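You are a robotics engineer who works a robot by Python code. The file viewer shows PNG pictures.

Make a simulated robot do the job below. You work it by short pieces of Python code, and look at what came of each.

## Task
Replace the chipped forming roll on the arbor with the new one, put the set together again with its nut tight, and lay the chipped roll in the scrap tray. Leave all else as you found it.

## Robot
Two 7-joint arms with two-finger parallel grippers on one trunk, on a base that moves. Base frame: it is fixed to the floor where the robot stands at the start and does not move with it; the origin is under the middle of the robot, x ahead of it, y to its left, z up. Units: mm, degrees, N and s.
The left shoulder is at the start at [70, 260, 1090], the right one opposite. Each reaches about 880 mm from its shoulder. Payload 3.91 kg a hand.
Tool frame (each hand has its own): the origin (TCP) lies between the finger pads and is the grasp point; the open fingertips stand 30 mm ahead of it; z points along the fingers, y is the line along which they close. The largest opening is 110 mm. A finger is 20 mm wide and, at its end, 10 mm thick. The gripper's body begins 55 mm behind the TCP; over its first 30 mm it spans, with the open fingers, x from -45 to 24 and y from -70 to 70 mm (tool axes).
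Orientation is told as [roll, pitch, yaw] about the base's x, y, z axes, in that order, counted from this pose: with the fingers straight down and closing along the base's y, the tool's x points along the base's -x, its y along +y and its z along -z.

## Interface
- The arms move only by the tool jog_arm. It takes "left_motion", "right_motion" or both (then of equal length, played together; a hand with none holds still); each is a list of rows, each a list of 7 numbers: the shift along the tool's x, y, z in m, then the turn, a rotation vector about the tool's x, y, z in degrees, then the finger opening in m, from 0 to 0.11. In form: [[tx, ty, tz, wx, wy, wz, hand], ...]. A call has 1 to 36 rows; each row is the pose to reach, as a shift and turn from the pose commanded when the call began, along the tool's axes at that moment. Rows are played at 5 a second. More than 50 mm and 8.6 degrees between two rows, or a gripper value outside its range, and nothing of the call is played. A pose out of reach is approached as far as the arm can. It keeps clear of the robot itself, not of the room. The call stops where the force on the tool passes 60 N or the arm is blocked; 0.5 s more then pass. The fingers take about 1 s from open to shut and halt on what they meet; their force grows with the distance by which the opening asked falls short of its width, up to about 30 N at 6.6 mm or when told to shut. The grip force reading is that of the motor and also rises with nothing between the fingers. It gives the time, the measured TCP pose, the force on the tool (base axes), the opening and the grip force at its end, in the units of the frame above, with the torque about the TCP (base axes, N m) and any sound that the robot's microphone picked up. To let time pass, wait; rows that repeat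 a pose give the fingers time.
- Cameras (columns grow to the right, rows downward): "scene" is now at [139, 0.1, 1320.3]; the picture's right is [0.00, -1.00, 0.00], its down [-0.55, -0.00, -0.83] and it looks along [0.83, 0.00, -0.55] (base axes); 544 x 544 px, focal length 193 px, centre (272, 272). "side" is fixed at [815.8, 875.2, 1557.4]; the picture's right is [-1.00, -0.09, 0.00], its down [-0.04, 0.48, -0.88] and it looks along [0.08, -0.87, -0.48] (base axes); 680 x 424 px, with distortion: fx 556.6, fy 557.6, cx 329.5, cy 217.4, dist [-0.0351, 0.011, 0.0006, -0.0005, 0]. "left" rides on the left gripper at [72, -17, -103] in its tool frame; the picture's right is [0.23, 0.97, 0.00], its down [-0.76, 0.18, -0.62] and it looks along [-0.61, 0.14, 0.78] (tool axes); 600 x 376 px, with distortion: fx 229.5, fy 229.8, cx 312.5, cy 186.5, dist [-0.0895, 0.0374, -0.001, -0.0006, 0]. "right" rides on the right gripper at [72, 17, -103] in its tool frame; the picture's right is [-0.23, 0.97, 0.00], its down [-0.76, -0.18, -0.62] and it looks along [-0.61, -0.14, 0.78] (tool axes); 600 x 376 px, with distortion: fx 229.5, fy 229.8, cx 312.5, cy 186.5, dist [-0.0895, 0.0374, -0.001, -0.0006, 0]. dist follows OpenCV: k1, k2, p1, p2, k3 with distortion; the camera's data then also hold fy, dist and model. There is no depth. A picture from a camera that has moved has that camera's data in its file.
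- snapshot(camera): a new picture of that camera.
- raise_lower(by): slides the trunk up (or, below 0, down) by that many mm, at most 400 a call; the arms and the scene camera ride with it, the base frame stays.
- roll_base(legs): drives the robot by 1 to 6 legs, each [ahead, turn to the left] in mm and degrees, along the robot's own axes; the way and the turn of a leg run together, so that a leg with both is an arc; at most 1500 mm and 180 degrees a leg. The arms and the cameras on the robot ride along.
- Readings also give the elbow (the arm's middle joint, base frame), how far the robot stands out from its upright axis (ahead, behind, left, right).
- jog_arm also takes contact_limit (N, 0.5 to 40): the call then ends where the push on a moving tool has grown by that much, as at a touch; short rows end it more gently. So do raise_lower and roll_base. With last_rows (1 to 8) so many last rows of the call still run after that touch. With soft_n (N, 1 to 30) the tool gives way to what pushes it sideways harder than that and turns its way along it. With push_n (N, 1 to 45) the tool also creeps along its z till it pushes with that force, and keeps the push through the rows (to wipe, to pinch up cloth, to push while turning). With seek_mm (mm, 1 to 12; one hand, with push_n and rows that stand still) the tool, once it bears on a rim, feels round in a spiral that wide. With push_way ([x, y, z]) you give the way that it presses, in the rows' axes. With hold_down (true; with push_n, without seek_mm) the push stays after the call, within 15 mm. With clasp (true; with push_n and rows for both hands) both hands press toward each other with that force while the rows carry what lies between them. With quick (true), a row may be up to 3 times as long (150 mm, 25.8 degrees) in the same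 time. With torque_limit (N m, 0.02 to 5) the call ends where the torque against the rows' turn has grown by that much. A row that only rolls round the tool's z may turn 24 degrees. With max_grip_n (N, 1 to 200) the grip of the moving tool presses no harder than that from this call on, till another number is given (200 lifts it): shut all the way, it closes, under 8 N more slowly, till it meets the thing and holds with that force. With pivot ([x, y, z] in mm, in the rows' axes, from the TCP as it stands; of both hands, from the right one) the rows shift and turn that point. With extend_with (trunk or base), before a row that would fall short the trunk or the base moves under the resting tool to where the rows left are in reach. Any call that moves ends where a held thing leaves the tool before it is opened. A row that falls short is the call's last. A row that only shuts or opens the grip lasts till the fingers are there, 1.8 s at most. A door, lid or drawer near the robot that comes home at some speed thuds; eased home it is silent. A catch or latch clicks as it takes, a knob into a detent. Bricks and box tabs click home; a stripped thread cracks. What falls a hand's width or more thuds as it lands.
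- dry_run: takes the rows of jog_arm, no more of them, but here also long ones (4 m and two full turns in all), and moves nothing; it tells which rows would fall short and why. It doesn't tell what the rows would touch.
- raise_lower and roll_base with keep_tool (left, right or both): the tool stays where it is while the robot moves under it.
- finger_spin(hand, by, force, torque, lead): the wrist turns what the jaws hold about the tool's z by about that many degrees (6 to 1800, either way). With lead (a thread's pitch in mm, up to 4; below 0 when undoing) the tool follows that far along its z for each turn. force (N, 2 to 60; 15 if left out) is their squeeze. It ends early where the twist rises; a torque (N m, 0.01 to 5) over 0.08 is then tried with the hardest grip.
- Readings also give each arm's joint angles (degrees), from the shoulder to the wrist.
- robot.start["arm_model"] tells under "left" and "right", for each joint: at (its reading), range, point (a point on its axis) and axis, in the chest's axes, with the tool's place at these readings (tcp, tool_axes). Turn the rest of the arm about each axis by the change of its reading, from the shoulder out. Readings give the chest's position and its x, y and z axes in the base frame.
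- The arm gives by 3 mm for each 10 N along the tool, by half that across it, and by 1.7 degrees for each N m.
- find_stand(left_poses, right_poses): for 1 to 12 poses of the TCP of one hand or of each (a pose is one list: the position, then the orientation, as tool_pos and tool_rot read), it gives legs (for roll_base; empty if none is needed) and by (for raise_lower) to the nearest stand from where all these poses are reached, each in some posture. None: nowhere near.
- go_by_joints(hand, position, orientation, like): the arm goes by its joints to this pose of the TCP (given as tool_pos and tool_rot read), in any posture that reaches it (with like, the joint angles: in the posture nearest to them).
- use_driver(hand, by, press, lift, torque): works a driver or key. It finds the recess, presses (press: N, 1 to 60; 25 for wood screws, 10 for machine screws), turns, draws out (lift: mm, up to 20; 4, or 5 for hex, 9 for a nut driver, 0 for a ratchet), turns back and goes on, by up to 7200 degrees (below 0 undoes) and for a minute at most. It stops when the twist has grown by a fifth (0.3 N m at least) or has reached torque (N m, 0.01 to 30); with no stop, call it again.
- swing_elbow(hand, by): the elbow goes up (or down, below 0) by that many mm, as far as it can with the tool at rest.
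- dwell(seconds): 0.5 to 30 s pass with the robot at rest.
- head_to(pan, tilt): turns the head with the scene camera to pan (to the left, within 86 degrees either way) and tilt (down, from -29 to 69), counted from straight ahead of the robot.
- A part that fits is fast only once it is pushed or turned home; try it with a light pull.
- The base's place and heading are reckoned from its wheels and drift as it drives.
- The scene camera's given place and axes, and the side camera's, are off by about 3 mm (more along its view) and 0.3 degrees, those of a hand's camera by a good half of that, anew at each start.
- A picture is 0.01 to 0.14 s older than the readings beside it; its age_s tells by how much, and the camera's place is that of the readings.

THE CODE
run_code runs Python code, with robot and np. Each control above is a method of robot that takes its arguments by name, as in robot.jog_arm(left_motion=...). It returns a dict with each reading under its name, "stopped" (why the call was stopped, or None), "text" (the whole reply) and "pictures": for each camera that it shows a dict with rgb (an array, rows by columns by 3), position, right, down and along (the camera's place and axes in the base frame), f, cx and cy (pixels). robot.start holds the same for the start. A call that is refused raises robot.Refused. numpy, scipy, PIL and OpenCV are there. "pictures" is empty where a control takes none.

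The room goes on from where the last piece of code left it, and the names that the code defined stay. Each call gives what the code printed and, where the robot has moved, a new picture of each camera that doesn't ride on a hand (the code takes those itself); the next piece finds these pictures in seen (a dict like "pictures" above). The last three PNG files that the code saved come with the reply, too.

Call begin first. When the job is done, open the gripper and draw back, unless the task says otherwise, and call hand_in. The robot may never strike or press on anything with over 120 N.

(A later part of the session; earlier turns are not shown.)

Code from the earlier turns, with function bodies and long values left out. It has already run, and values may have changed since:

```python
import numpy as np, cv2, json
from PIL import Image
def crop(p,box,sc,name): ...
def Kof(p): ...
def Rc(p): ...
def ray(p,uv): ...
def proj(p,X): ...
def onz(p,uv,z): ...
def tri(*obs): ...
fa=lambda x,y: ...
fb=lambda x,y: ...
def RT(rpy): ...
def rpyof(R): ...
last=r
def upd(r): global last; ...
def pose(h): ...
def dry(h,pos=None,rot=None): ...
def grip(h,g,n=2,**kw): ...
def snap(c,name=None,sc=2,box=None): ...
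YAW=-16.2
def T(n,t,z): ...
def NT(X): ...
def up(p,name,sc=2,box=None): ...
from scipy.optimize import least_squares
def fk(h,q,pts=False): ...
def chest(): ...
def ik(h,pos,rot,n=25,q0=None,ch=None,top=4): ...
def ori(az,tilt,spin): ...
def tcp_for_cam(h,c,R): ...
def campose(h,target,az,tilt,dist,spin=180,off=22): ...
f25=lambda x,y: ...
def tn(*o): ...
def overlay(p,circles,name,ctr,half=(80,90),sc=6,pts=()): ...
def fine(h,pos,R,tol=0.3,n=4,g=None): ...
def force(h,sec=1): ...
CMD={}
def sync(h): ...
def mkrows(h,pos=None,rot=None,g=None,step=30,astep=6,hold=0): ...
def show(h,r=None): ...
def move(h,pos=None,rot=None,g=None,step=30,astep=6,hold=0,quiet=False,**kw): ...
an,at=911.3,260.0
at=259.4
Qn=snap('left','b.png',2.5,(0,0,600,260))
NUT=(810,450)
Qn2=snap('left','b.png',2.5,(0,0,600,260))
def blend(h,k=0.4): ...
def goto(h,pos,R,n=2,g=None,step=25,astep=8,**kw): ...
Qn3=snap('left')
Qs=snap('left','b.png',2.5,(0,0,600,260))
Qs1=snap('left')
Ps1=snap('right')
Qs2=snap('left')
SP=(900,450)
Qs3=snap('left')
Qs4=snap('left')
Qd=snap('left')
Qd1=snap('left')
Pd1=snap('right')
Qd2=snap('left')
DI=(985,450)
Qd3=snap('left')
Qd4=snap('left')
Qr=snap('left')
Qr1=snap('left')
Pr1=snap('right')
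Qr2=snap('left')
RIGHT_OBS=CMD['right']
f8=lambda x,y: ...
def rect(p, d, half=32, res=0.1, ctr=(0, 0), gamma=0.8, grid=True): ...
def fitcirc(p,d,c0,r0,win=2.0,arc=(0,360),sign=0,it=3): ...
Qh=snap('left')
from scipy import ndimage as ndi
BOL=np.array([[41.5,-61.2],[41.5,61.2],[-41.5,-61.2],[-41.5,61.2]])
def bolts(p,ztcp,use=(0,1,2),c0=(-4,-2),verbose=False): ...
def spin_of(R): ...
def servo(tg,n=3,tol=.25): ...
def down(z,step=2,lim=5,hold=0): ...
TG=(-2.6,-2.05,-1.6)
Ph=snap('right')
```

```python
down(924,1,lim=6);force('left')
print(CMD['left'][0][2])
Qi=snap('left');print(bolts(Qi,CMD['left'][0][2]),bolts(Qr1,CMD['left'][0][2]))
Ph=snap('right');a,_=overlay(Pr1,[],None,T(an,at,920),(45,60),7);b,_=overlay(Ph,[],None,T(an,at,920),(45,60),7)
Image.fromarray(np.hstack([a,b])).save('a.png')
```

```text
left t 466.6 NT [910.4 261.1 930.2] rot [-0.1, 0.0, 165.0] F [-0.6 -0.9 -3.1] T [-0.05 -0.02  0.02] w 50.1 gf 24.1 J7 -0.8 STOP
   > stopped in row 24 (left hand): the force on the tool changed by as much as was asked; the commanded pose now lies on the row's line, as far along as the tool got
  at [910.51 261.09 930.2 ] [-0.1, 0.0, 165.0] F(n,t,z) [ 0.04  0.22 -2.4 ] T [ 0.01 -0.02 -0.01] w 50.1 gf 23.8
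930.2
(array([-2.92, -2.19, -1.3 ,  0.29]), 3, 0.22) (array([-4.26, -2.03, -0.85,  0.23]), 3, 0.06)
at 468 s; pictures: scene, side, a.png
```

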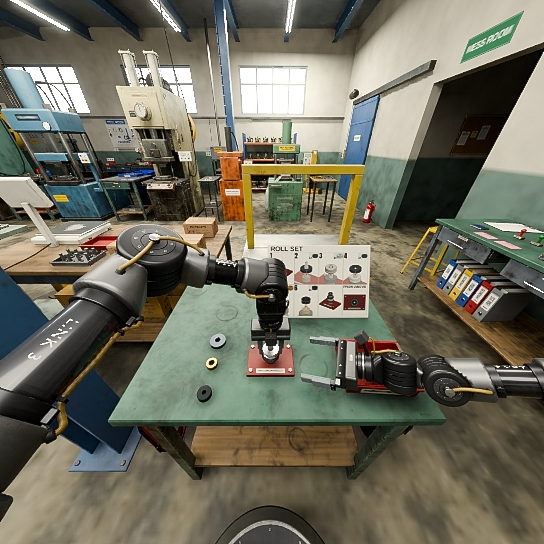

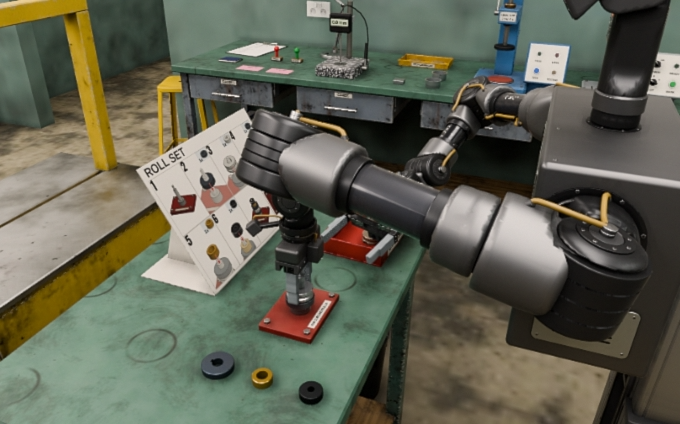

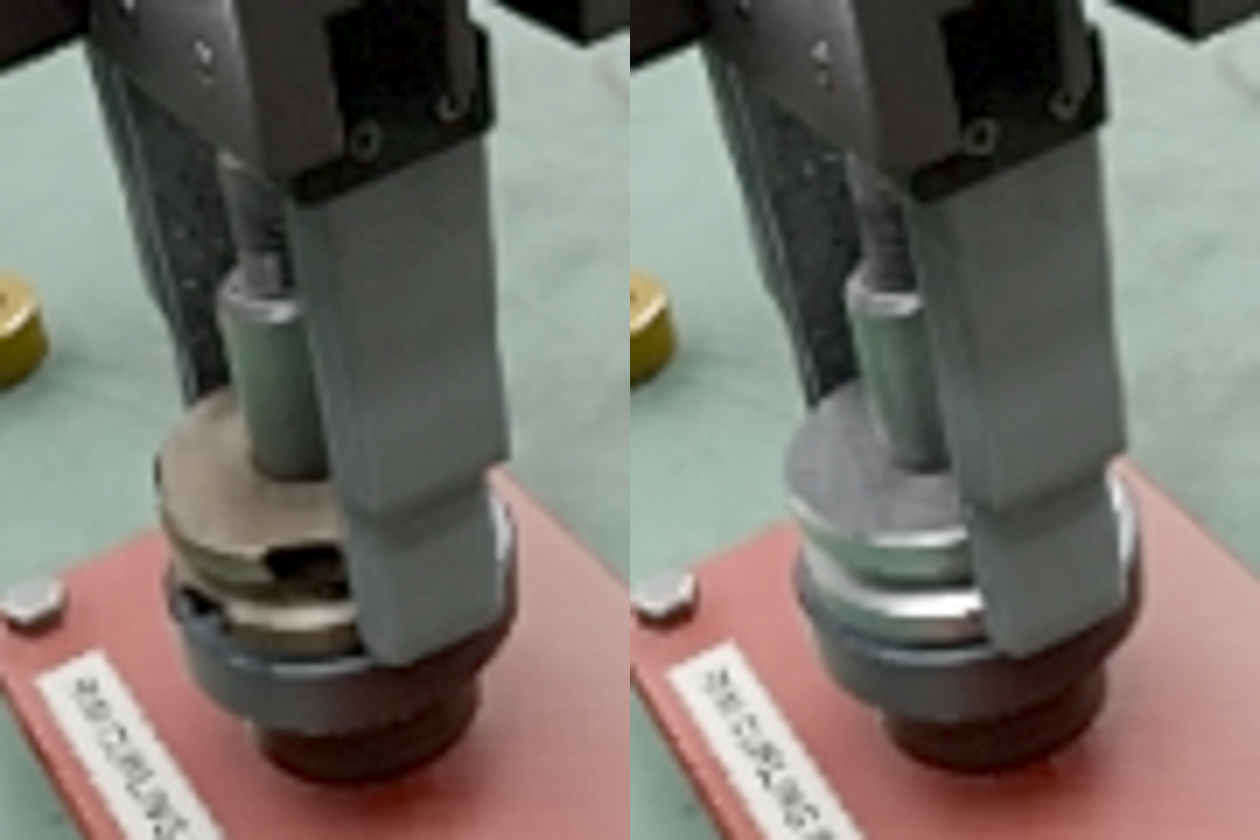

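```python
grip('left',74,n=4)
down(1010,8,lim=6)
Ph=snap('right');overlay(Ph,[],'a.png',T(an,at,925),(45,55),9);
Qj=snap('left')
move('left',T(*DI,1010),ori(0,0,180.5),g=80,quiet=True)
move('left',T(*DI,915),None,step=15,hold=6)
Qk=snap('left')
for n_,q,d in (('Qd2',Qd2,18),('Qd3',Qd3,18),('Qd4',Qd4,18)): print(n_,fitcirc(q,d,(-1.9,-1.6),9.8,arc=(25,335)),fitcirc(q,d,(-1.9,-1.6),27.2,arc=(100,260)))
print(fitcirc(Qk,18+33.7,(-1.9,-1.6),9.8,arc=(25,335),win=4))
Image.fromarray(np.hstack([rect(Qd4,18),rect(Qk,18+33.7)])).save('b.png')
```

```text
left t 468.7 NT [910.3 260.9 929.7] rot [-0.1, 0.0, 165.0] F [ 0.1 -0.7 -0.2] T [-0.04 -0.01  0.03] w 74.1 gf 0.0 J7 -0.7 
left t 472.3 NT [ 911.5  261.5 1011.2] rot [-0.1, 0.0, 165.0] F [-0.2 -0.3  0.2] T [-0.03  0.01 -0.02] w 74.1 gf 0.2 J7 -0.4 
left t 477.0 NT [983.5 450.6 915.1] rot [0.1, 0.0, 164.4] F [ 0.2  0.7 -0.8] T [ 0.01  0.   -0.01] w 80.1 gf 0.1 J7 -23.7 
Qd2 (array([-1.59, -1.78,  9.93]), 0.05) (array([-1.02, -1.96, 28.35]), 0.1)
Qd3 (array([-1.67, -1.74,  9.87]), 0.05) (array([-2.79, -2.24, 26.7 ]), 0.24)
Qd4 (array([-1.89, -1.82,  9.88]), 0.05) (array([-1.84, -1.88, 27.19]), 0.19)
(array([-1.89, -3.32,  9.87]), 0.06)
at 477 s; pictures: scene, side, a.png, b.png
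```

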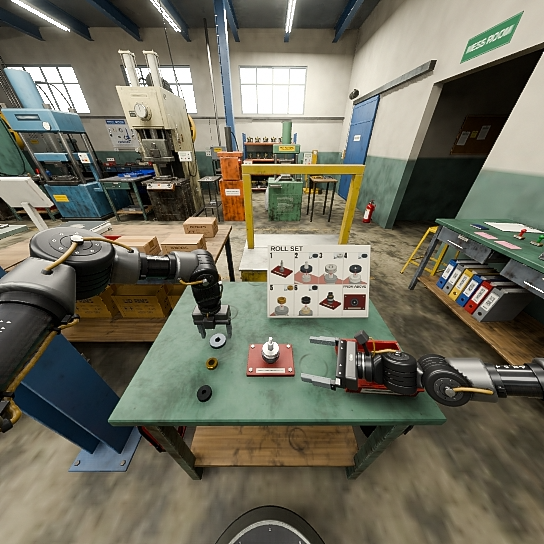

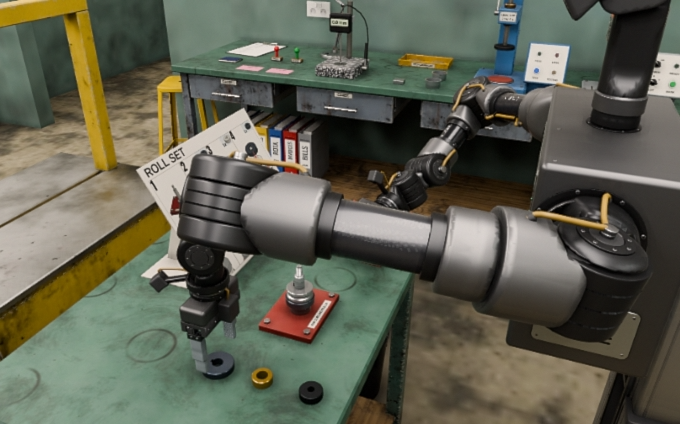

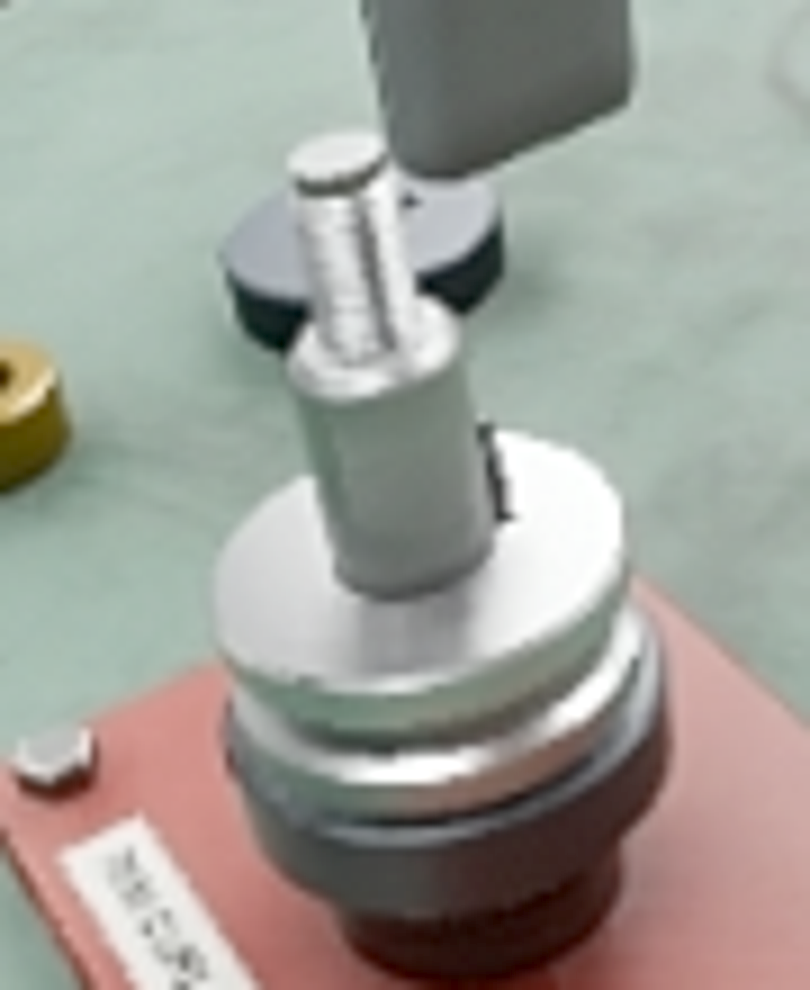

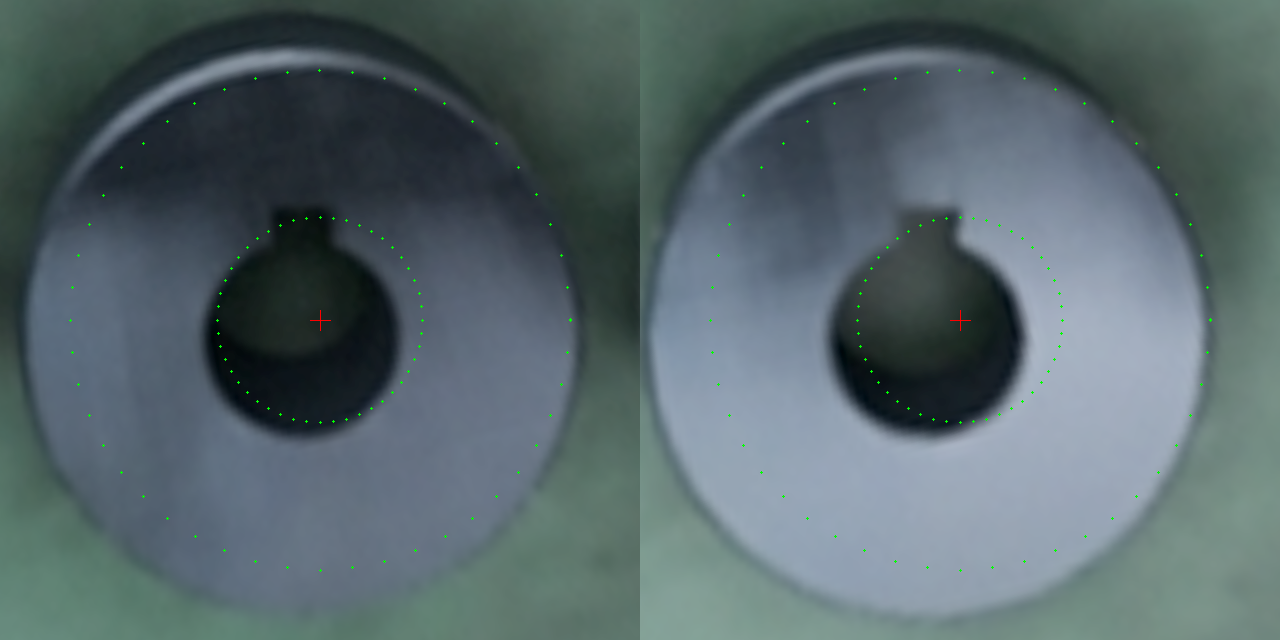

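```python
pm,Rm=CMD['left'];pm=pm+Rm@np.array([0.3,-1.5,0])
move('left',[pm[0],pm[1],895],None,step=8,quiet=True)
down(882,2,lim=4,hold=5)
q=snap('left');print(fitcirc(q,18,(-1.9,-1.6),9.8,arc=(25,335)))
grip('left',0,n=5,max_grip_n=25);force('left')
Ql=snap('left');print(fitcirc(Ql,18,(-1.9,-1.6),9.8,arc=(25,335)))
move('left',CMD['left'][0]+[0,0,25],None,step=6,quiet=True)
move('left',[pm[0],pm[1],1025],None,step=20,quiet=True)
move('left',T(910.8,260,1025),None,hold=6)
Qm=snap('left');cc=fitcirc(Qm,18,(-1.9,-1.6),9.8,arc=(25,335));print(cc)
Image.fromarray(np.hstack([rect(Qd4,18,16,.05,(-1.89,-1.82),grid=False),rect(Ql,18,16,.05,cc[0][:2],grid=False)])).save('a.png')
Image.fromarray(np.hstack([rect(Qd2,18),rect(Qm,18)])).save('b.png')
```

```text
left t 480.8 NT [985.2 453.2 882.8] rot [0.1, 0.0, 164.4] F [ 0.3 -0.4  0.3] T [-0.04  0.03  0.03] w 80.1 gf 0.1 J7 -25.0 
(array([-2.83, -1.57,  9.8 ]), 0.05)
left t 482.8 NT [985.4 452.8 882.6] rot [0.1, -0.1, 164.4] F [-0.4  0.4  0.6] T [-0.09 -0.01 -0.01] w 55.8 gf 23.4 J7 -25.1 
  at [985.4 452.8 882.6] [0.1, -0.1, 164.4] F(n,t,z) [-0.63  0.02  0.1 ] T [-0.01  0.06  0.03] w 55.8 gf 23.3
(array([-2.72, -1.85,  9.81]), 0.05)
left t 489.6 NT [ 910.2  260.5 1024.2] rot [0.1, -0.1, 164.4] F [ 0.2 -0.7 -2.6] T [ 0.02 -0.05 -0.01] w 55.8 gf 23.3 J7 -1.2 
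(array([-2.62, -1.88,  9.89]), 0.1)
at 490 s; pictures: scene, side, a.png, b.png
```

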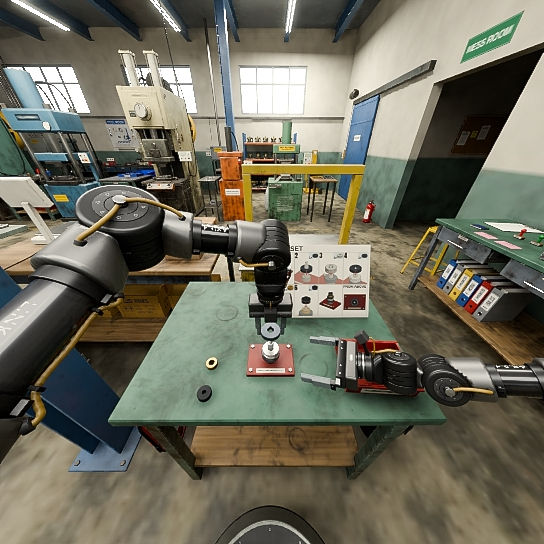

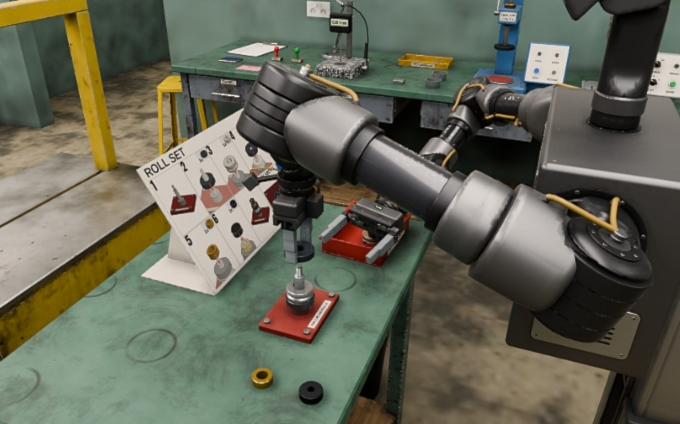

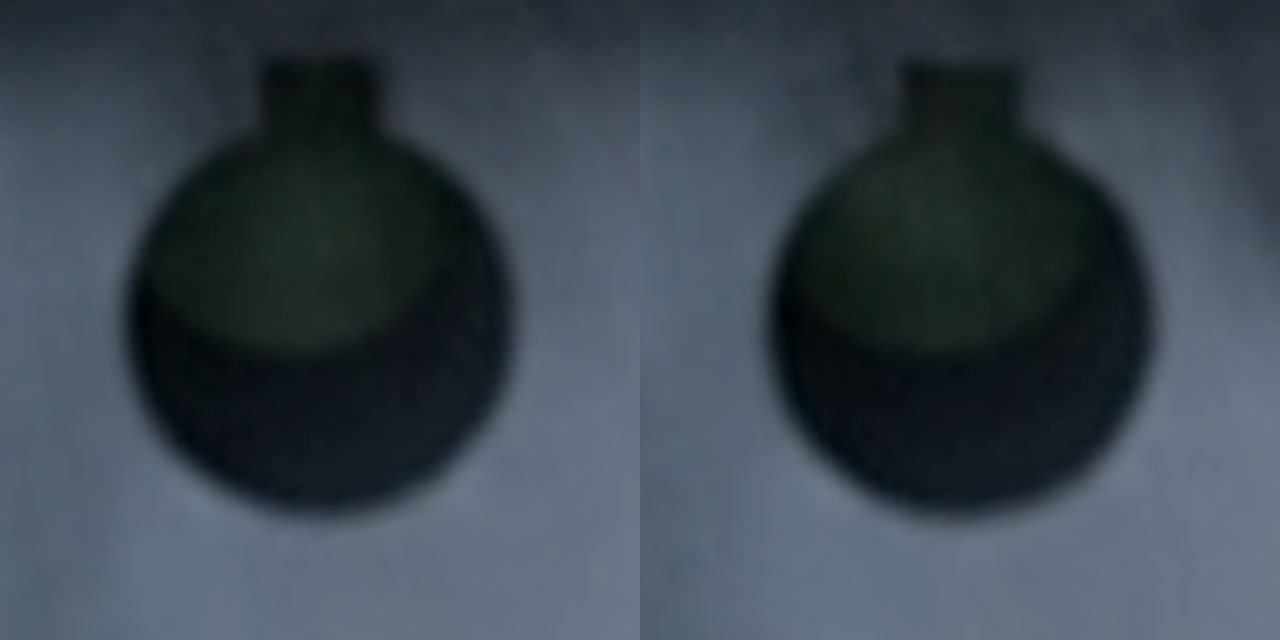

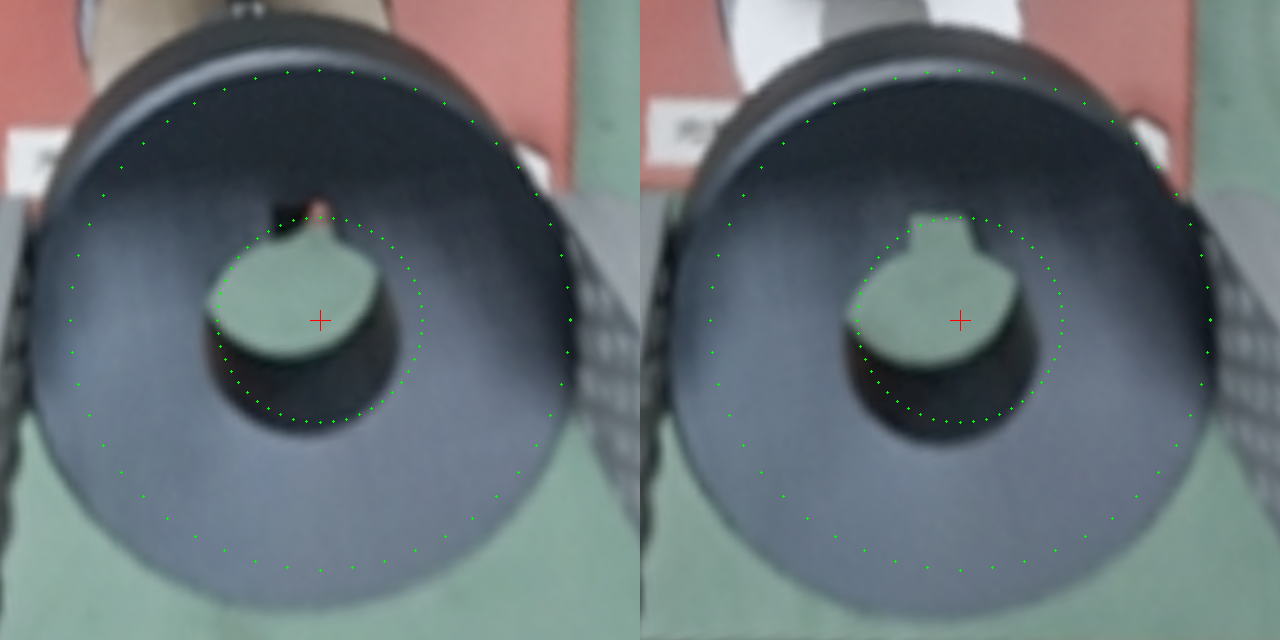

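```python
TG=(-3.35,-2.0,-0.5)
servo(TG)
down(1003,5,hold=4);servo(TG)
down(981,2,hold=4)
if not last['stopped']:
    q=servo(TG)
    down(964,1,lim=5);force('left')
    if CMD['left'][0][2]<965:
        down(944,1,lim=6);force('left')
print(CMD['left'][0][2])
Ph=snap('right');a,_=overlay(Pd1,[],None,T(an,at,925),(45,60),7);b,_=overlay(Ph,[],None,T(an,at,925),(45,60),7)
Image.fromarray(np.hstack([a,b])).save('a.png')
```

```text
servo [-2.35 -2.67 -0.87 -2.28] 3 0.04 err [ 1.   -0.67 -0.37] cmd [ 910.8  260.  1025. ] 180.5
servo [-3.01 -2.25 -0.37 -2.45] 3 0.06 err [ 0.34 -0.25  0.13] cmd [ 911.79  260.68 1025.  ] 180.1
servo [-3.65 -1.63 -0.4  -1.44] 3 0.06 err [-0.3   0.37  0.1 ] cmd [ 912.13  260.93 1025.  ] 180.3
left t 494.8 NT [ 912.7  261.8 1004. ] rot [-0.2, -0.1, 163.9] F [-0.4 -1.2 -2.3] T [-0.02  0.04  0.02] w 55.8 gf 23.5 J7 -1.8 
servo [-3.94 -2.03 -0.39 -1.34] 3 0.05 err [-0.59 -0.03  0.11] cmd [ 912.13  260.93 1003.  ] 180.3
servo [-2.82 -1.3  -0.37 -1.22] 3 0.07 err [0.53 0.7  0.13] cmd [ 911.54  260.96 1003.  ] 180.4
servo [-3.44 -2.73 -0.4  -1.38] 3 0.02 err [-0.09 -0.73  0.1 ] cmd [ 912.08  260.26 1003.  ] 180.5
left t 501.0 NT [911.  260.9 980.5] rot [-0.2, -0.1, 163.9] F [ 0.  -0.5 -2.2] T [-0.02  0.02  0.  ] w 55.8 gf 23.2 J7 -1.7 
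servo [-3.33 -2.79 -0.37 -1.26] 3 0.06 err [ 0.02 -0.79  0.13] cmd [912.08 260.26 981.  ] 180.5
servo [-3.61 -1.96 -0.83 -1.21] 3 0.1 err [-0.26  0.04 -0.33] cmd [912.09 261.05 981.  ] 180.6
servo [-2.99 -2.12 -0.35 -1.24] 3 0.09 err [ 0.36 -0.12  0.15] cmd [911.83 261.01 981.  ] 180.3
left t 507.6 NT [912.1 261.6 964.8] rot [0.1, 0.0, 163.9] F [ 0.1 -3.2 -1.7] T [-0.09 -0.02  0.02] w 55.8 gf 22.8 J7 -1.5 
  at [912.17 261.47 964.8 ] [0.0, -0.1, 163.9] F(n,t,z) [-0.65 -2.06 -1.5 ] T [-0.07 -0.02  0.01] w 55.8 gf 22.9
left t 512.8 NT [911.6 261.7 950.1] rot [0.0, -0.1, 163.9] F [-0.7 -3.5 -3.4] T [-0.04  0.01 -0.02] w 55.8 gf 23.2 J7 -1.8 STOP
   > stopped in row 18 (left hand): the force on the tool changed by as much as was asked; the commanded pose now lies on the row's line, as far along as the tool got
  at [911.26 261.73 950.1 ] [0.0, 0.0, 163.9] F(n,t,z) [-0.09 -3.98 -1.8 ] T [-0.08 -0.02  0.02] w 55.8 gf 23.1
950.1
at 514 s; pictures: scene, side, a.png
```

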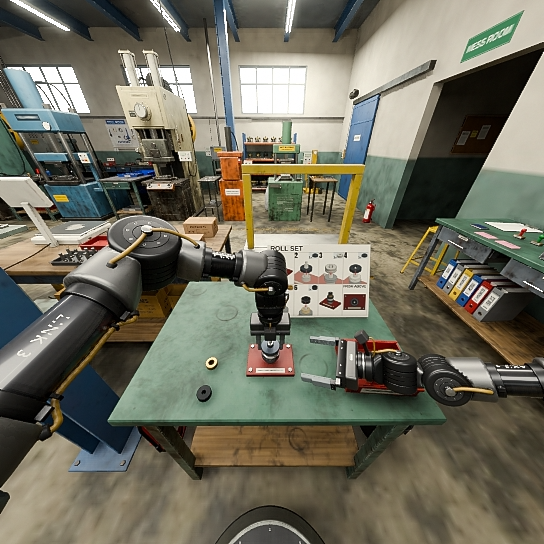

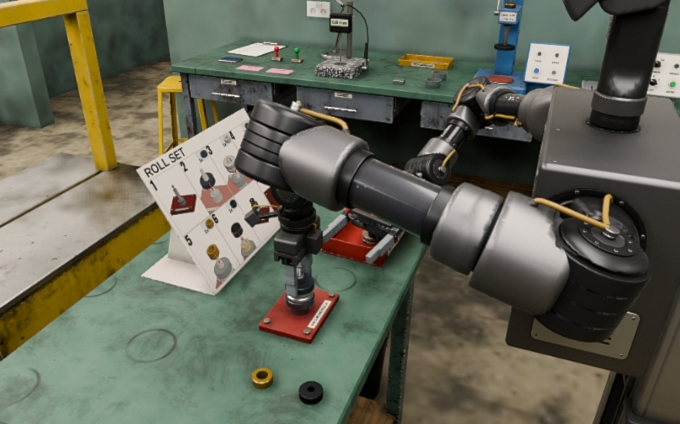

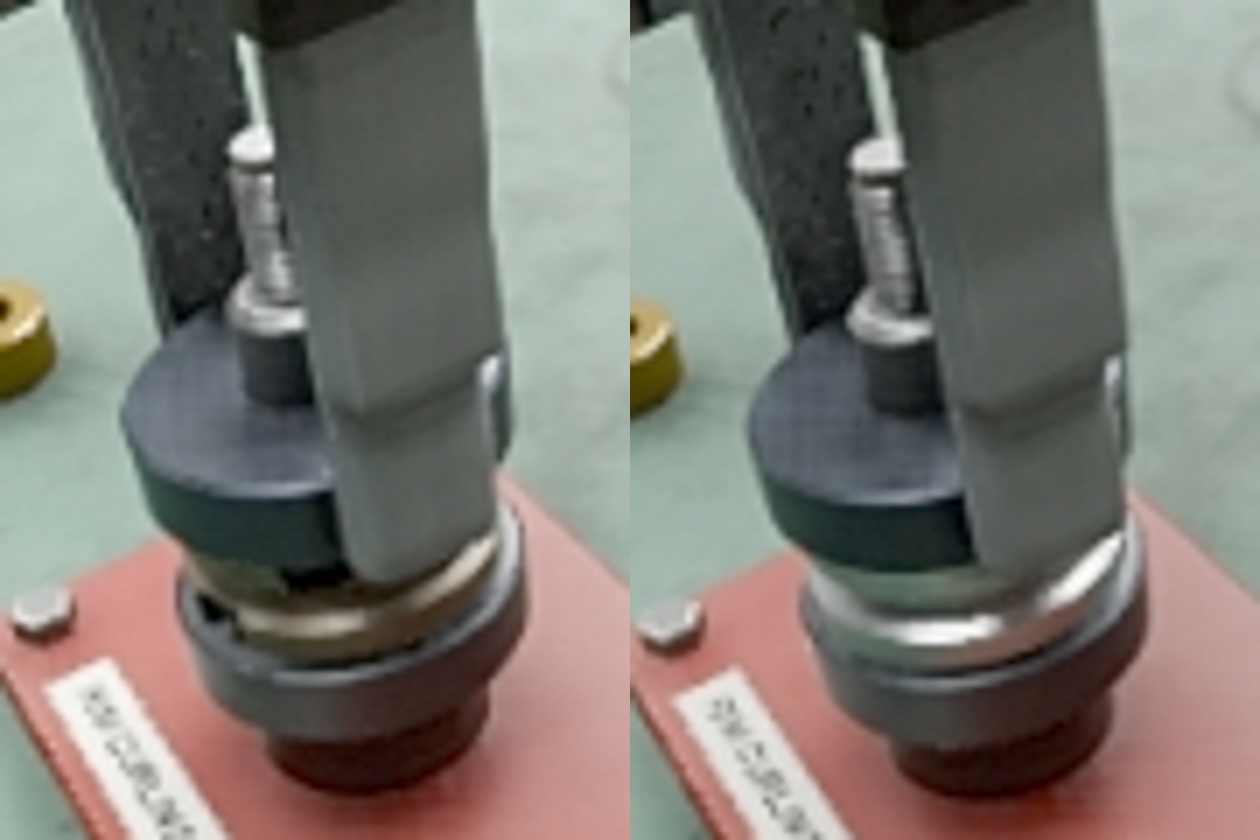

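```python
grip('left',78,n=4)
down(1015,8,lim=6)
Ph=snap('right');overlay(Ph,[],'a.png',T(an,at,925),(45,55),9);
move('left',T(SP[0]-1,SP[1]+2.5,1015),ori(0,0,180.5),g=60,quiet=True)
move('left',None,None,quiet=True)
move('left',T(SP[0]-1,SP[1]+2.5,915),None,step=15,hold=6)
Qk=snap('left')
for n_,q,d in (('Qs2',Qs2,17),('Qs3',Qs3,17),('Qs4',Qs4,17)): print(n_,fitcirc(q,d,(-3.5,-1.6),9.8))
cc=fitcirc(Qk,17+32.5,(-3.5,-1.6),9.8,win=4);print(cc)
Image.fromarray(np.hstack([rect(Qs4,17),rect(Qk,17+32.5)])).save('b.png')
```

```text
left t 515.0 NT [911.1 261.9 950.6] rot [0.0, 0.0, 163.9] F [0.  0.3 0.1] T [-0.01 -0.03  0.  ] w 77.9 gf 0.0 J7 -1.5 
left t 518.1 NT [ 910.8  262.9 1014.6] rot [0.0, 0.0, 163.9] F [-1.5  0.2  0.2] T [ 0.05 -0.03  0.02] w 77.9 gf 0.1 J7 -1.7 
left t 523.1 NT [898.7 454.4 914.8] rot [0.0, 0.0, 164.5] F [-0.1  0.2  0.1] T [ 0.02  0.01 -0.02] w 60.2 gf 0.0 J7 -10.5 
Qs2 (array([-3.46, -1.7 ,  9.94]), 0.1)
Qs3 (array([-3.68, -1.66,  9.86]), 0.05)
Qs4 (array([-3.86, -1.58,  9.86]), 0.05)
(array([-4.77, -0.61,  9.76]), 0.07)
at 523 s; pictures: scene, side, a.png, b.png
```

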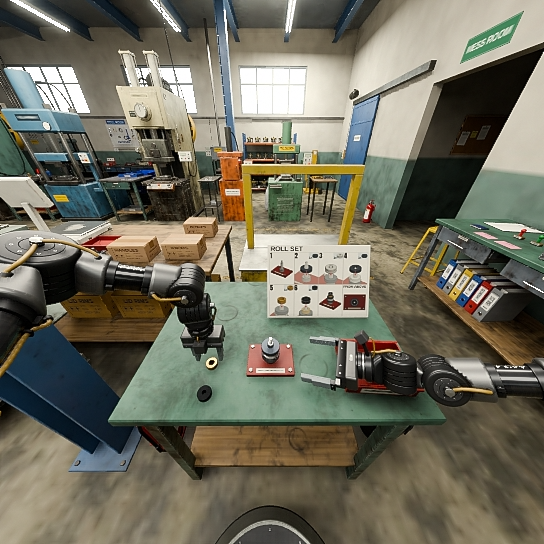

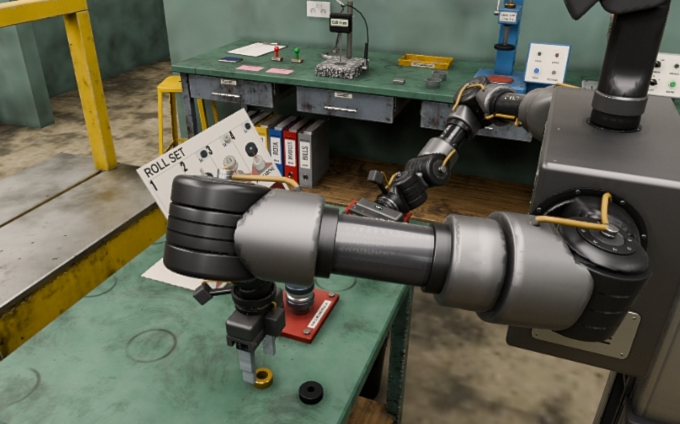

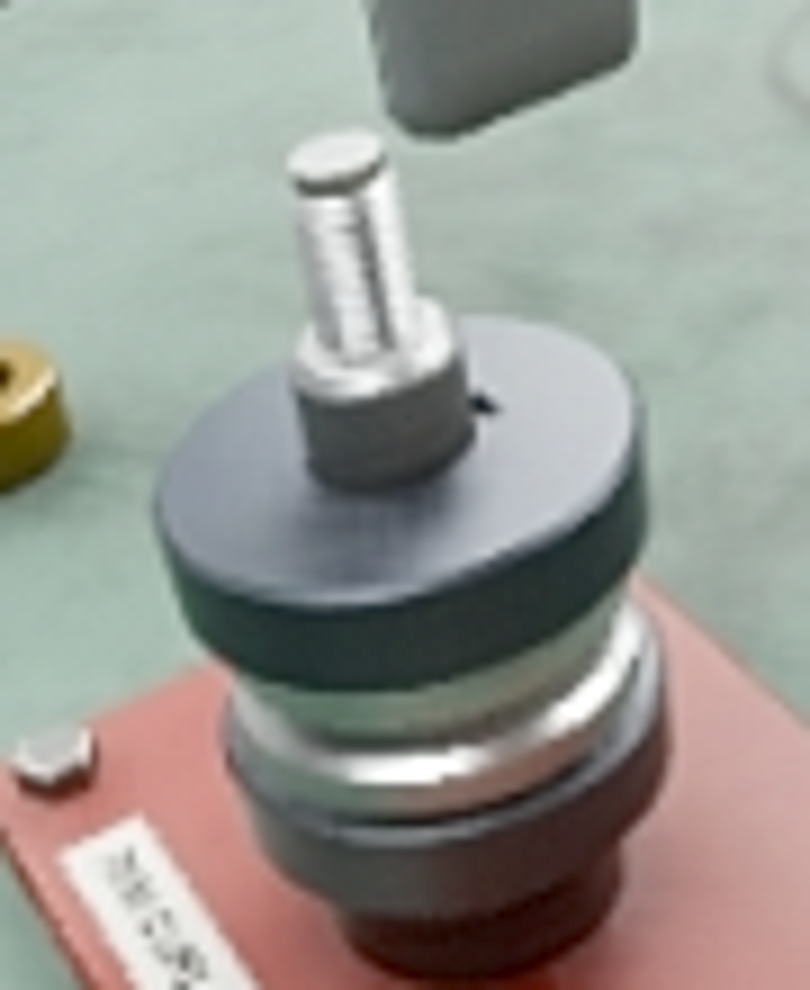

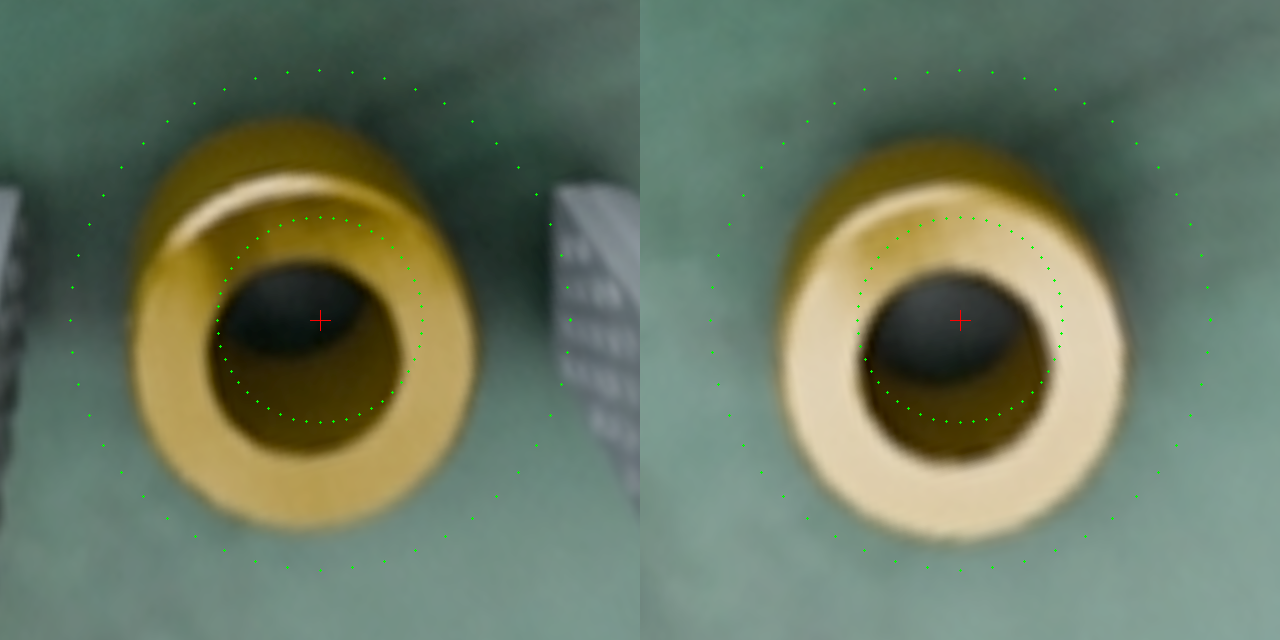

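```python
pm,Rm=CMD['left'];pm=pm+Rm@np.array([-1.4,1.0,0])
move('left',[pm[0],pm[1],895],None,step=8,quiet=True)
down(882.5,2,lim=4,hold=5)
grip('left',0,n=5,max_grip_n=20);force('left')
move('left',CMD['left'][0]+[0,0,25],None,step=6,quiet=True)
move('left',[pm[0],pm[1],1025],None,step=20,quiet=True)
move('left',T(911.5,260.3,1025),None,hold=6)
Qm=snap('left');cc=fitcirc(Qm,17,(-3.5,-1.6),9.8);print(cc)
assert abs(cc[0][0]+3.5)<2 and 34<last['left_gripper_width']<37
TG=(-3.75+(cc[0][0]+3.55),-1.9,-0.6)
down(1003,5,hold=4);servo(TG,n=2,tol=.4)
down(981,2,hold=4)
if not last['stopped']:
    q=servo(TG,n=2,tol=.4)
    down(958,1,lim=6);force('left')
print(CMD['left'][0][2])
Ph=snap('right');a,_=overlay(Ps1,[],None,T(an,at,935),(45,60),7);b,_=overlay(Ph,[],None,T(an,at,935),(45,60),7)
Image.fromarray(np.hstack([a,b])).save('a.png')
```

```text
left t 526.6 NT [897.5 453.3 883.9] rot [0.0, 0.0, 164.5] F [-0.6  0.4  0.1] T [ 0.    0.03 -0.03] w 60.2 gf 0.1 J7 -11.8 
left t 528.8 NT [897.4 452.9 883.5] rot [0.0, -0.1, 164.5] F [-0.3 -0.4 -0.3] T [ 0.01 -0.02  0.02] w 35.6 gf 17.5 J7 -11.8 
  at [897.36 452.94 883.5 ] [0.0, -0.1, 164.5] F(n,t,z) [-0.56  0.15  0.2 ] T [-0.02 -0.02  0.  ] w 35.6 gf 17.5
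left t 535.7 NT [ 910.6  261.3 1025.6] rot [0.0, -0.1, 164.5] F [-0.1 -0.4 -1. ] T [ 0.05  0.01 -0.01] w 35.6 gf 17.5 J7 -1.1 
(array([-3.08, -1.68,  9.94]), 0.1)
left t 537.7 NT [ 911.2  260.1 1003.7] rot [0.0, -0.1, 164.5] F [-0.4 -0.   0. ] T [-0.01  0.03  0.03] w 35.6 gf 17.5 J7 -1.2 
servo [-2.8  -2.8  -0.84 -1.36] 3 0.05 err [ 0.48 -0.9  -0.24] cmd [ 911.5  260.3 1003. ] 180.5
servo [-3.18 -1.65 -0.37 -1.62] 3 0.07 err [0.1  0.25 0.23] cmd [ 911.97  261.2  1003.  ] 180.3
left t 542.4 NT [911.6 262.6 982.1] rot [0.0, -0.2, 163.9] F [-0.4 -0.1 -0.9] T [ 0.02  0.02 -0.02] w 35.6 gf 18.2 J7 -1.9 
servo [-3.46 -1.13 -0.33 -0.6 ] 3 0.07 err [-0.18  0.77  0.27] cmd [911.97 261.2  981.  ] 180.3
servo [-2.67 -2.32 -0.85 -1.14] 3 0.02 err [ 0.61 -0.42 -0.25] cmd [911.8  260.43 981.  ] 180.5
left t 548.5 NT [911.7 260.4 964.7] rot [0.0, 0.1, 164.3] F [3.3 0.2 0.9] T [ 0.01 -0.04 -0.04] w 35.6 gf 17.9 J7 -1.4 STOP
   > stopped in row 21 (left hand): the force on the tool changed by as much as was asked; the commanded pose now lies on the row's line, as far along as the tool got
  at [911.65 260.38 964.7 ] [0.0, 0.1, 164.3] F(n,t,z) [3.42 0.06 1.3 ] T [-0.03 -0.08  0.  ] w 35.6 gf 17.6
964.7
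at 550 s; pictures: scene, side, a.png
```

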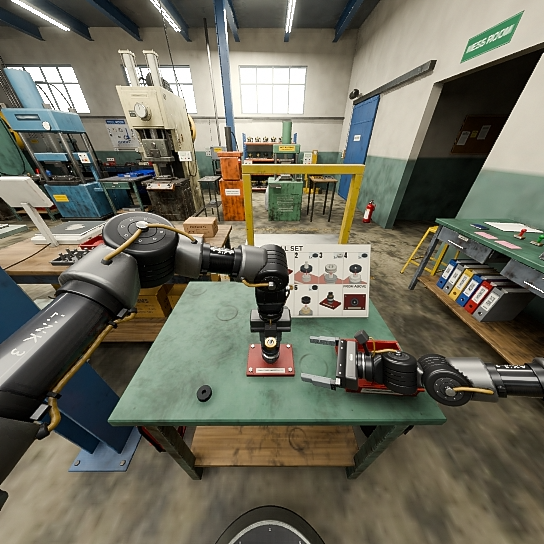

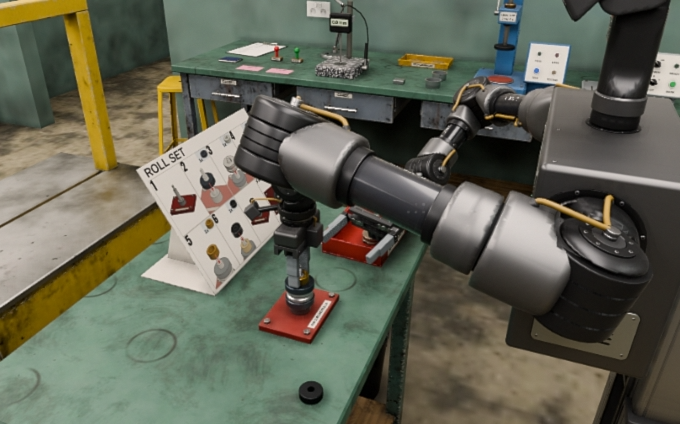

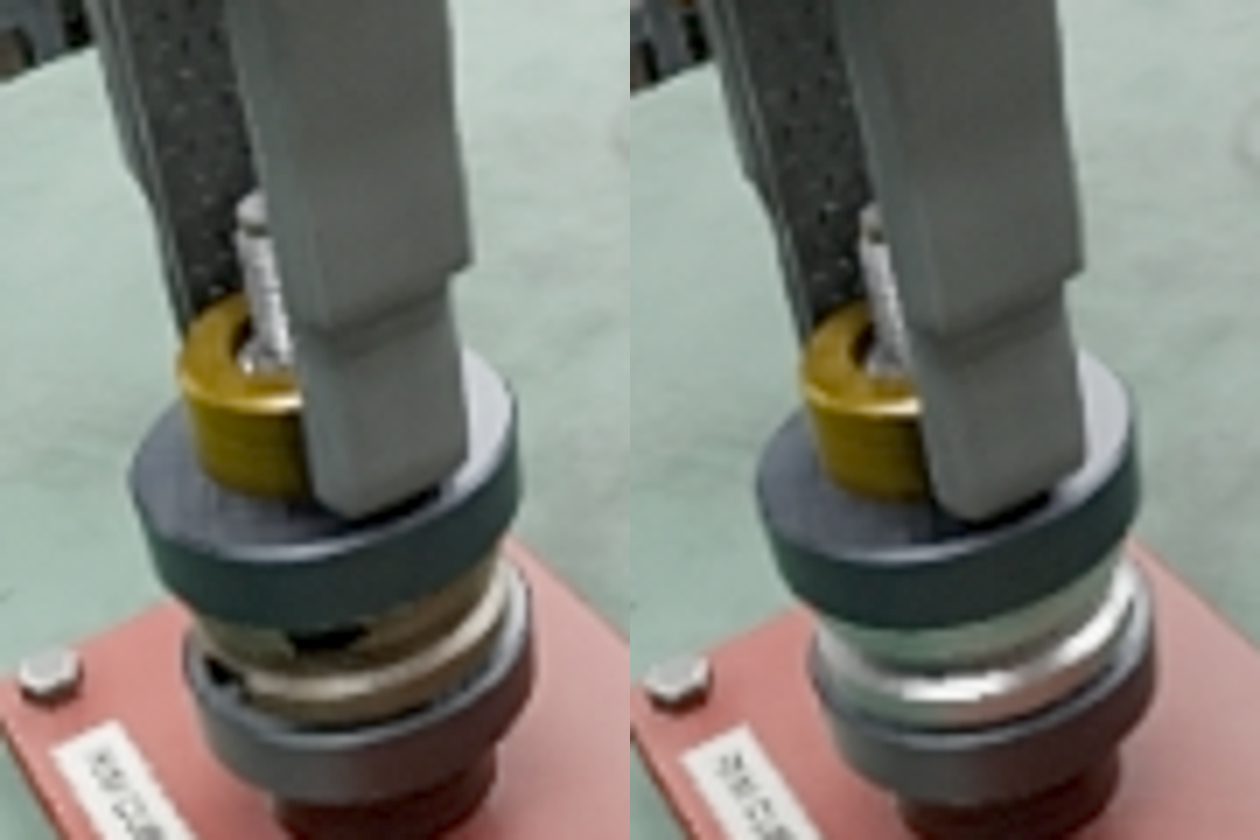

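```python
grip('left',58,n=4)
down(1015,8,lim=6)
Ph=snap('right');overlay(Ph,[],'a.png',T(an,at,935),(45,55),9);
move('left',T(NUT[0]-2,NUT[1]+3,1015),ori(0,0,180.5),g=62,quiet=True)
move('left',T(NUT[0]-2,NUT[1]+3,905),None,step=15,hold=6)
Qk=snap('left')
for n_,q,d in (('Qn',Qn,15.5),('Qn2',Qn2,15.5),('Qn3',Qn3,15.5)): print(n_,fitcirc(q,d,(-3.5,-1.6),5.5),fitcirc(q,d,(-3.5,-1.6),19.5,arc=(100,260)))
print(fitcirc(Qk,15.5+22.5,(-3.5,-1.6),5.5,win=3),fitcirc(Qk,15.5+22.5,(-3.5,-1.6),19.5,arc=(100,260),win=3))
Image.fromarray(np.hstack([rect(Qn3,15.5,gamma=.5),rect(Qk,15.5+22.5,gamma=.5)])).save('b.png')
```

```text
left t 550.9 NT [911.6 260.6 964.1] rot [0.0, 0.1, 164.3] F [0.4 0.2 0.4] T [ 0.01 -0.03  0.  ] w 58.2 gf 0.0 J7 -1.3 
left t 553.3 NT [ 910.6  261.8 1016.3] rot [0.0, 0.1, 164.3] F [0.2 0.8 1. ] T [ 0.02  0.01 -0.02] w 58.2 gf 0.2 J7 -0.9 
left t 558.3 NT [807.1 454.5 904.6] rot [0.1, 0.0, 164.6] F [ 0.7  1.3 -0.1] T [-0.02 -0.01  0.04] w 62.5 gf 0.0 J7 5.7 
Qn (array([-2.95, -1.78,  6.1 ]), 0.11) (array([-2.41, -1.83, 19.54]), 0.1)
Qn2 (array([-3.08, -1.74,  6.2 ]), 0.1) (array([-2.63, -1.98, 19.31]), 0.05)
Qn3 (array([-3.15, -1.79,  6.11]), 0.1) (array([-2.44, -2.01, 19.34]), 0.05)
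(array([-2.48,  0.84,  6.02]), 0.07) (array([-1.99,  0.58, 19.35]), 0.06)
at 558 s; pictures: scene, side, a.png, b.png
```

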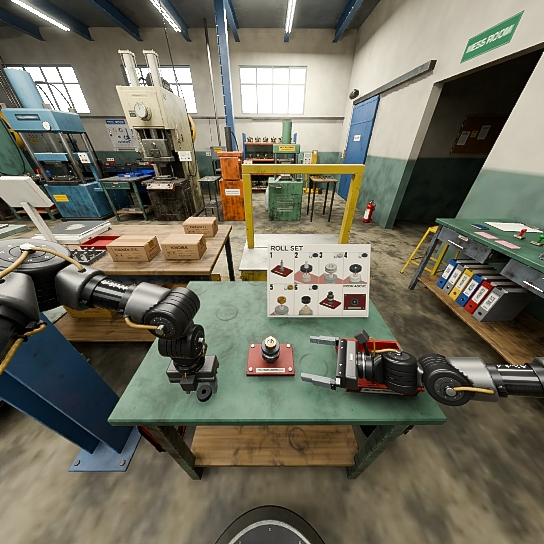

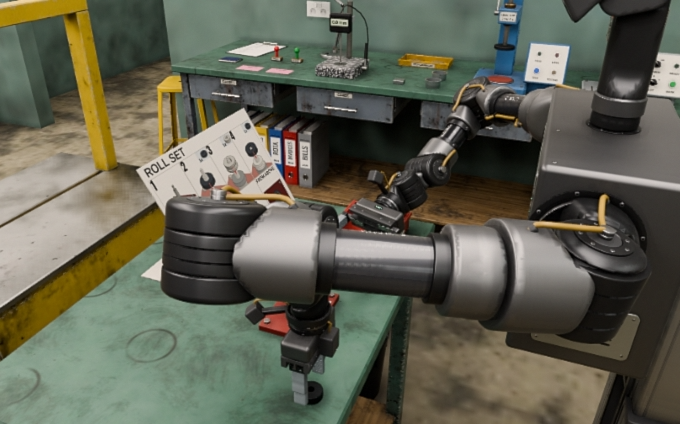

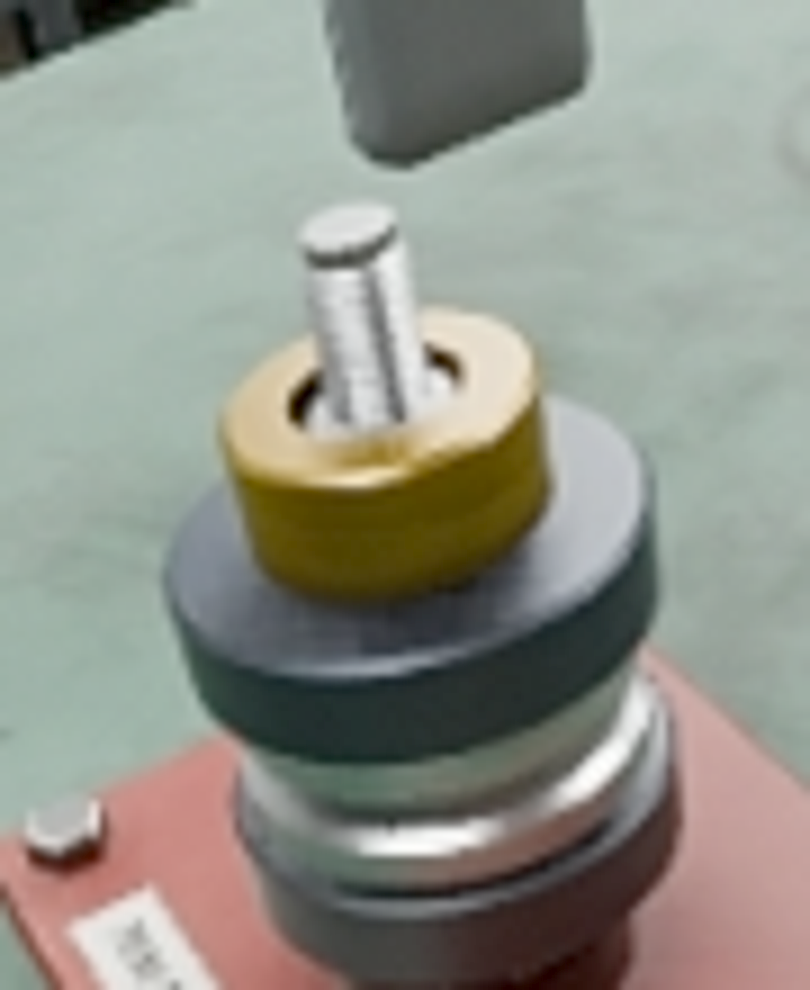

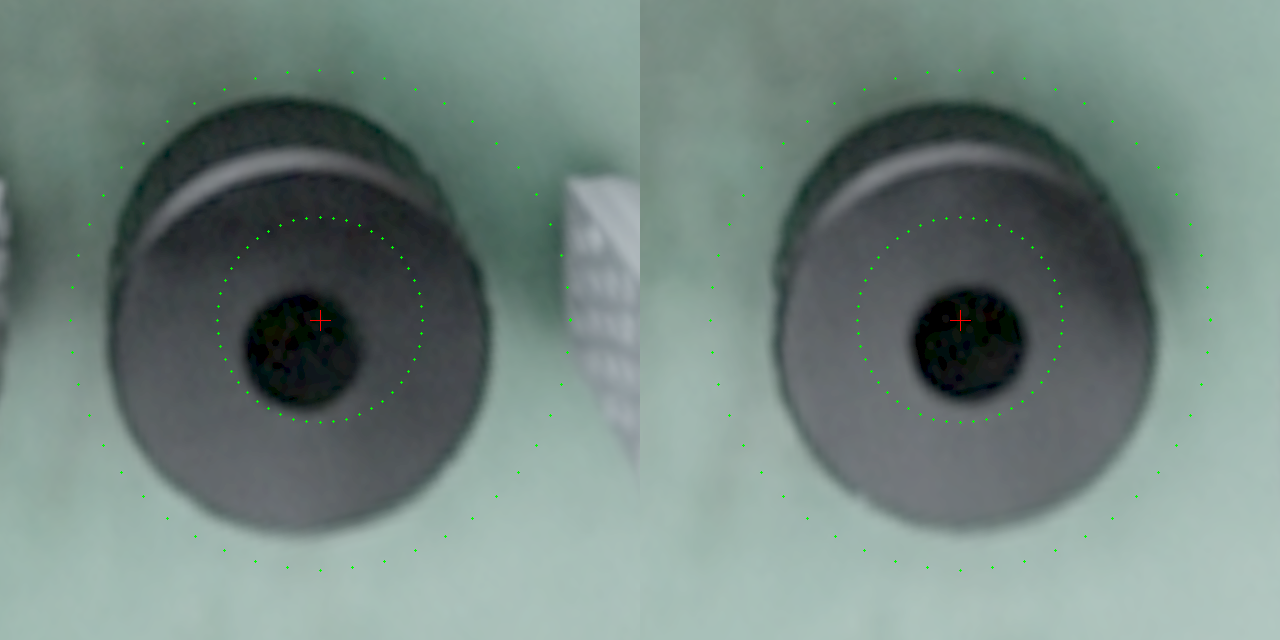

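```python
pm,Rm=CMD['left'];pm=pm+Rm@np.array([0.5,2.6,0])
move('left',[pm[0],pm[1],893],None,step=6,quiet=True)
down(882,2,lim=4,hold=5)
print(fitcirc(snap('left'),15.5,(-3,-1.6),6))
grip('left',0,n=5,max_grip_n=20);force('left')
move('left',CMD['left'][0]+[0,0,25],None,step=6,quiet=True)
move('left',[pm[0],pm[1],1025],None,step=20,quiet=True)
move('left',T(911.9,260.6,1025),None,hold=6)
Qm=snap('left');cc=fitcirc(Qm,15.5,(-3,-1.6),6);print(cc,fitcirc(Qm,15.5,(-3,-1.6),19.5,arc=(100,260)))
Image.fromarray(np.hstack([rect(Qn2,15.5,gamma=.5),rect(Qm,15.5,gamma=.5)])).save('b.png')
print(bolts(Qm,1025))
```

```text
left t 561.6 NT [808.3 451.6 882.9] rot [0.1, 0.0, 164.6] F [-0.6  0.1  0.5] T [0.01 0.   0.  ] w 62.5 gf 0.0 J7 3.7 
(array([-3.33, -1.09,  6.13]), 0.1)
left t 563.8 NT [808.3 451.4 882.6] rot [0.1, 0.0, 164.6] F [-1.3  0.1  0.8] T [-0.    0.01  0.  ] w 39.4 gf 17.7 J7 3.7 
  at [808.25 451.42 882.6 ] [0.1, 0.0, 164.6] F(n,t,z) [-0.01 -0.32  0.3 ] T [-0.01 -0.    0.02] w 39.4 gf 17.3
left t 570.9 NT [ 911.8  260.6 1024.4] rot [0.0, 0.0, 164.6] F [ 0.9  0.1 -2. ] T [-0.01  0.01 -0.01] w 39.4 gf 17.9 J7 -0.9 
(array([-3.54, -1.81,  6.09]), 0.1) (array([-3.14, -2.06, 19.1 ]), 0.05)
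(array([-2.92, -2.91, -0.88, -2.33]), 3, 0.05)
at 571 s; pictures: scene, side, b.png
```

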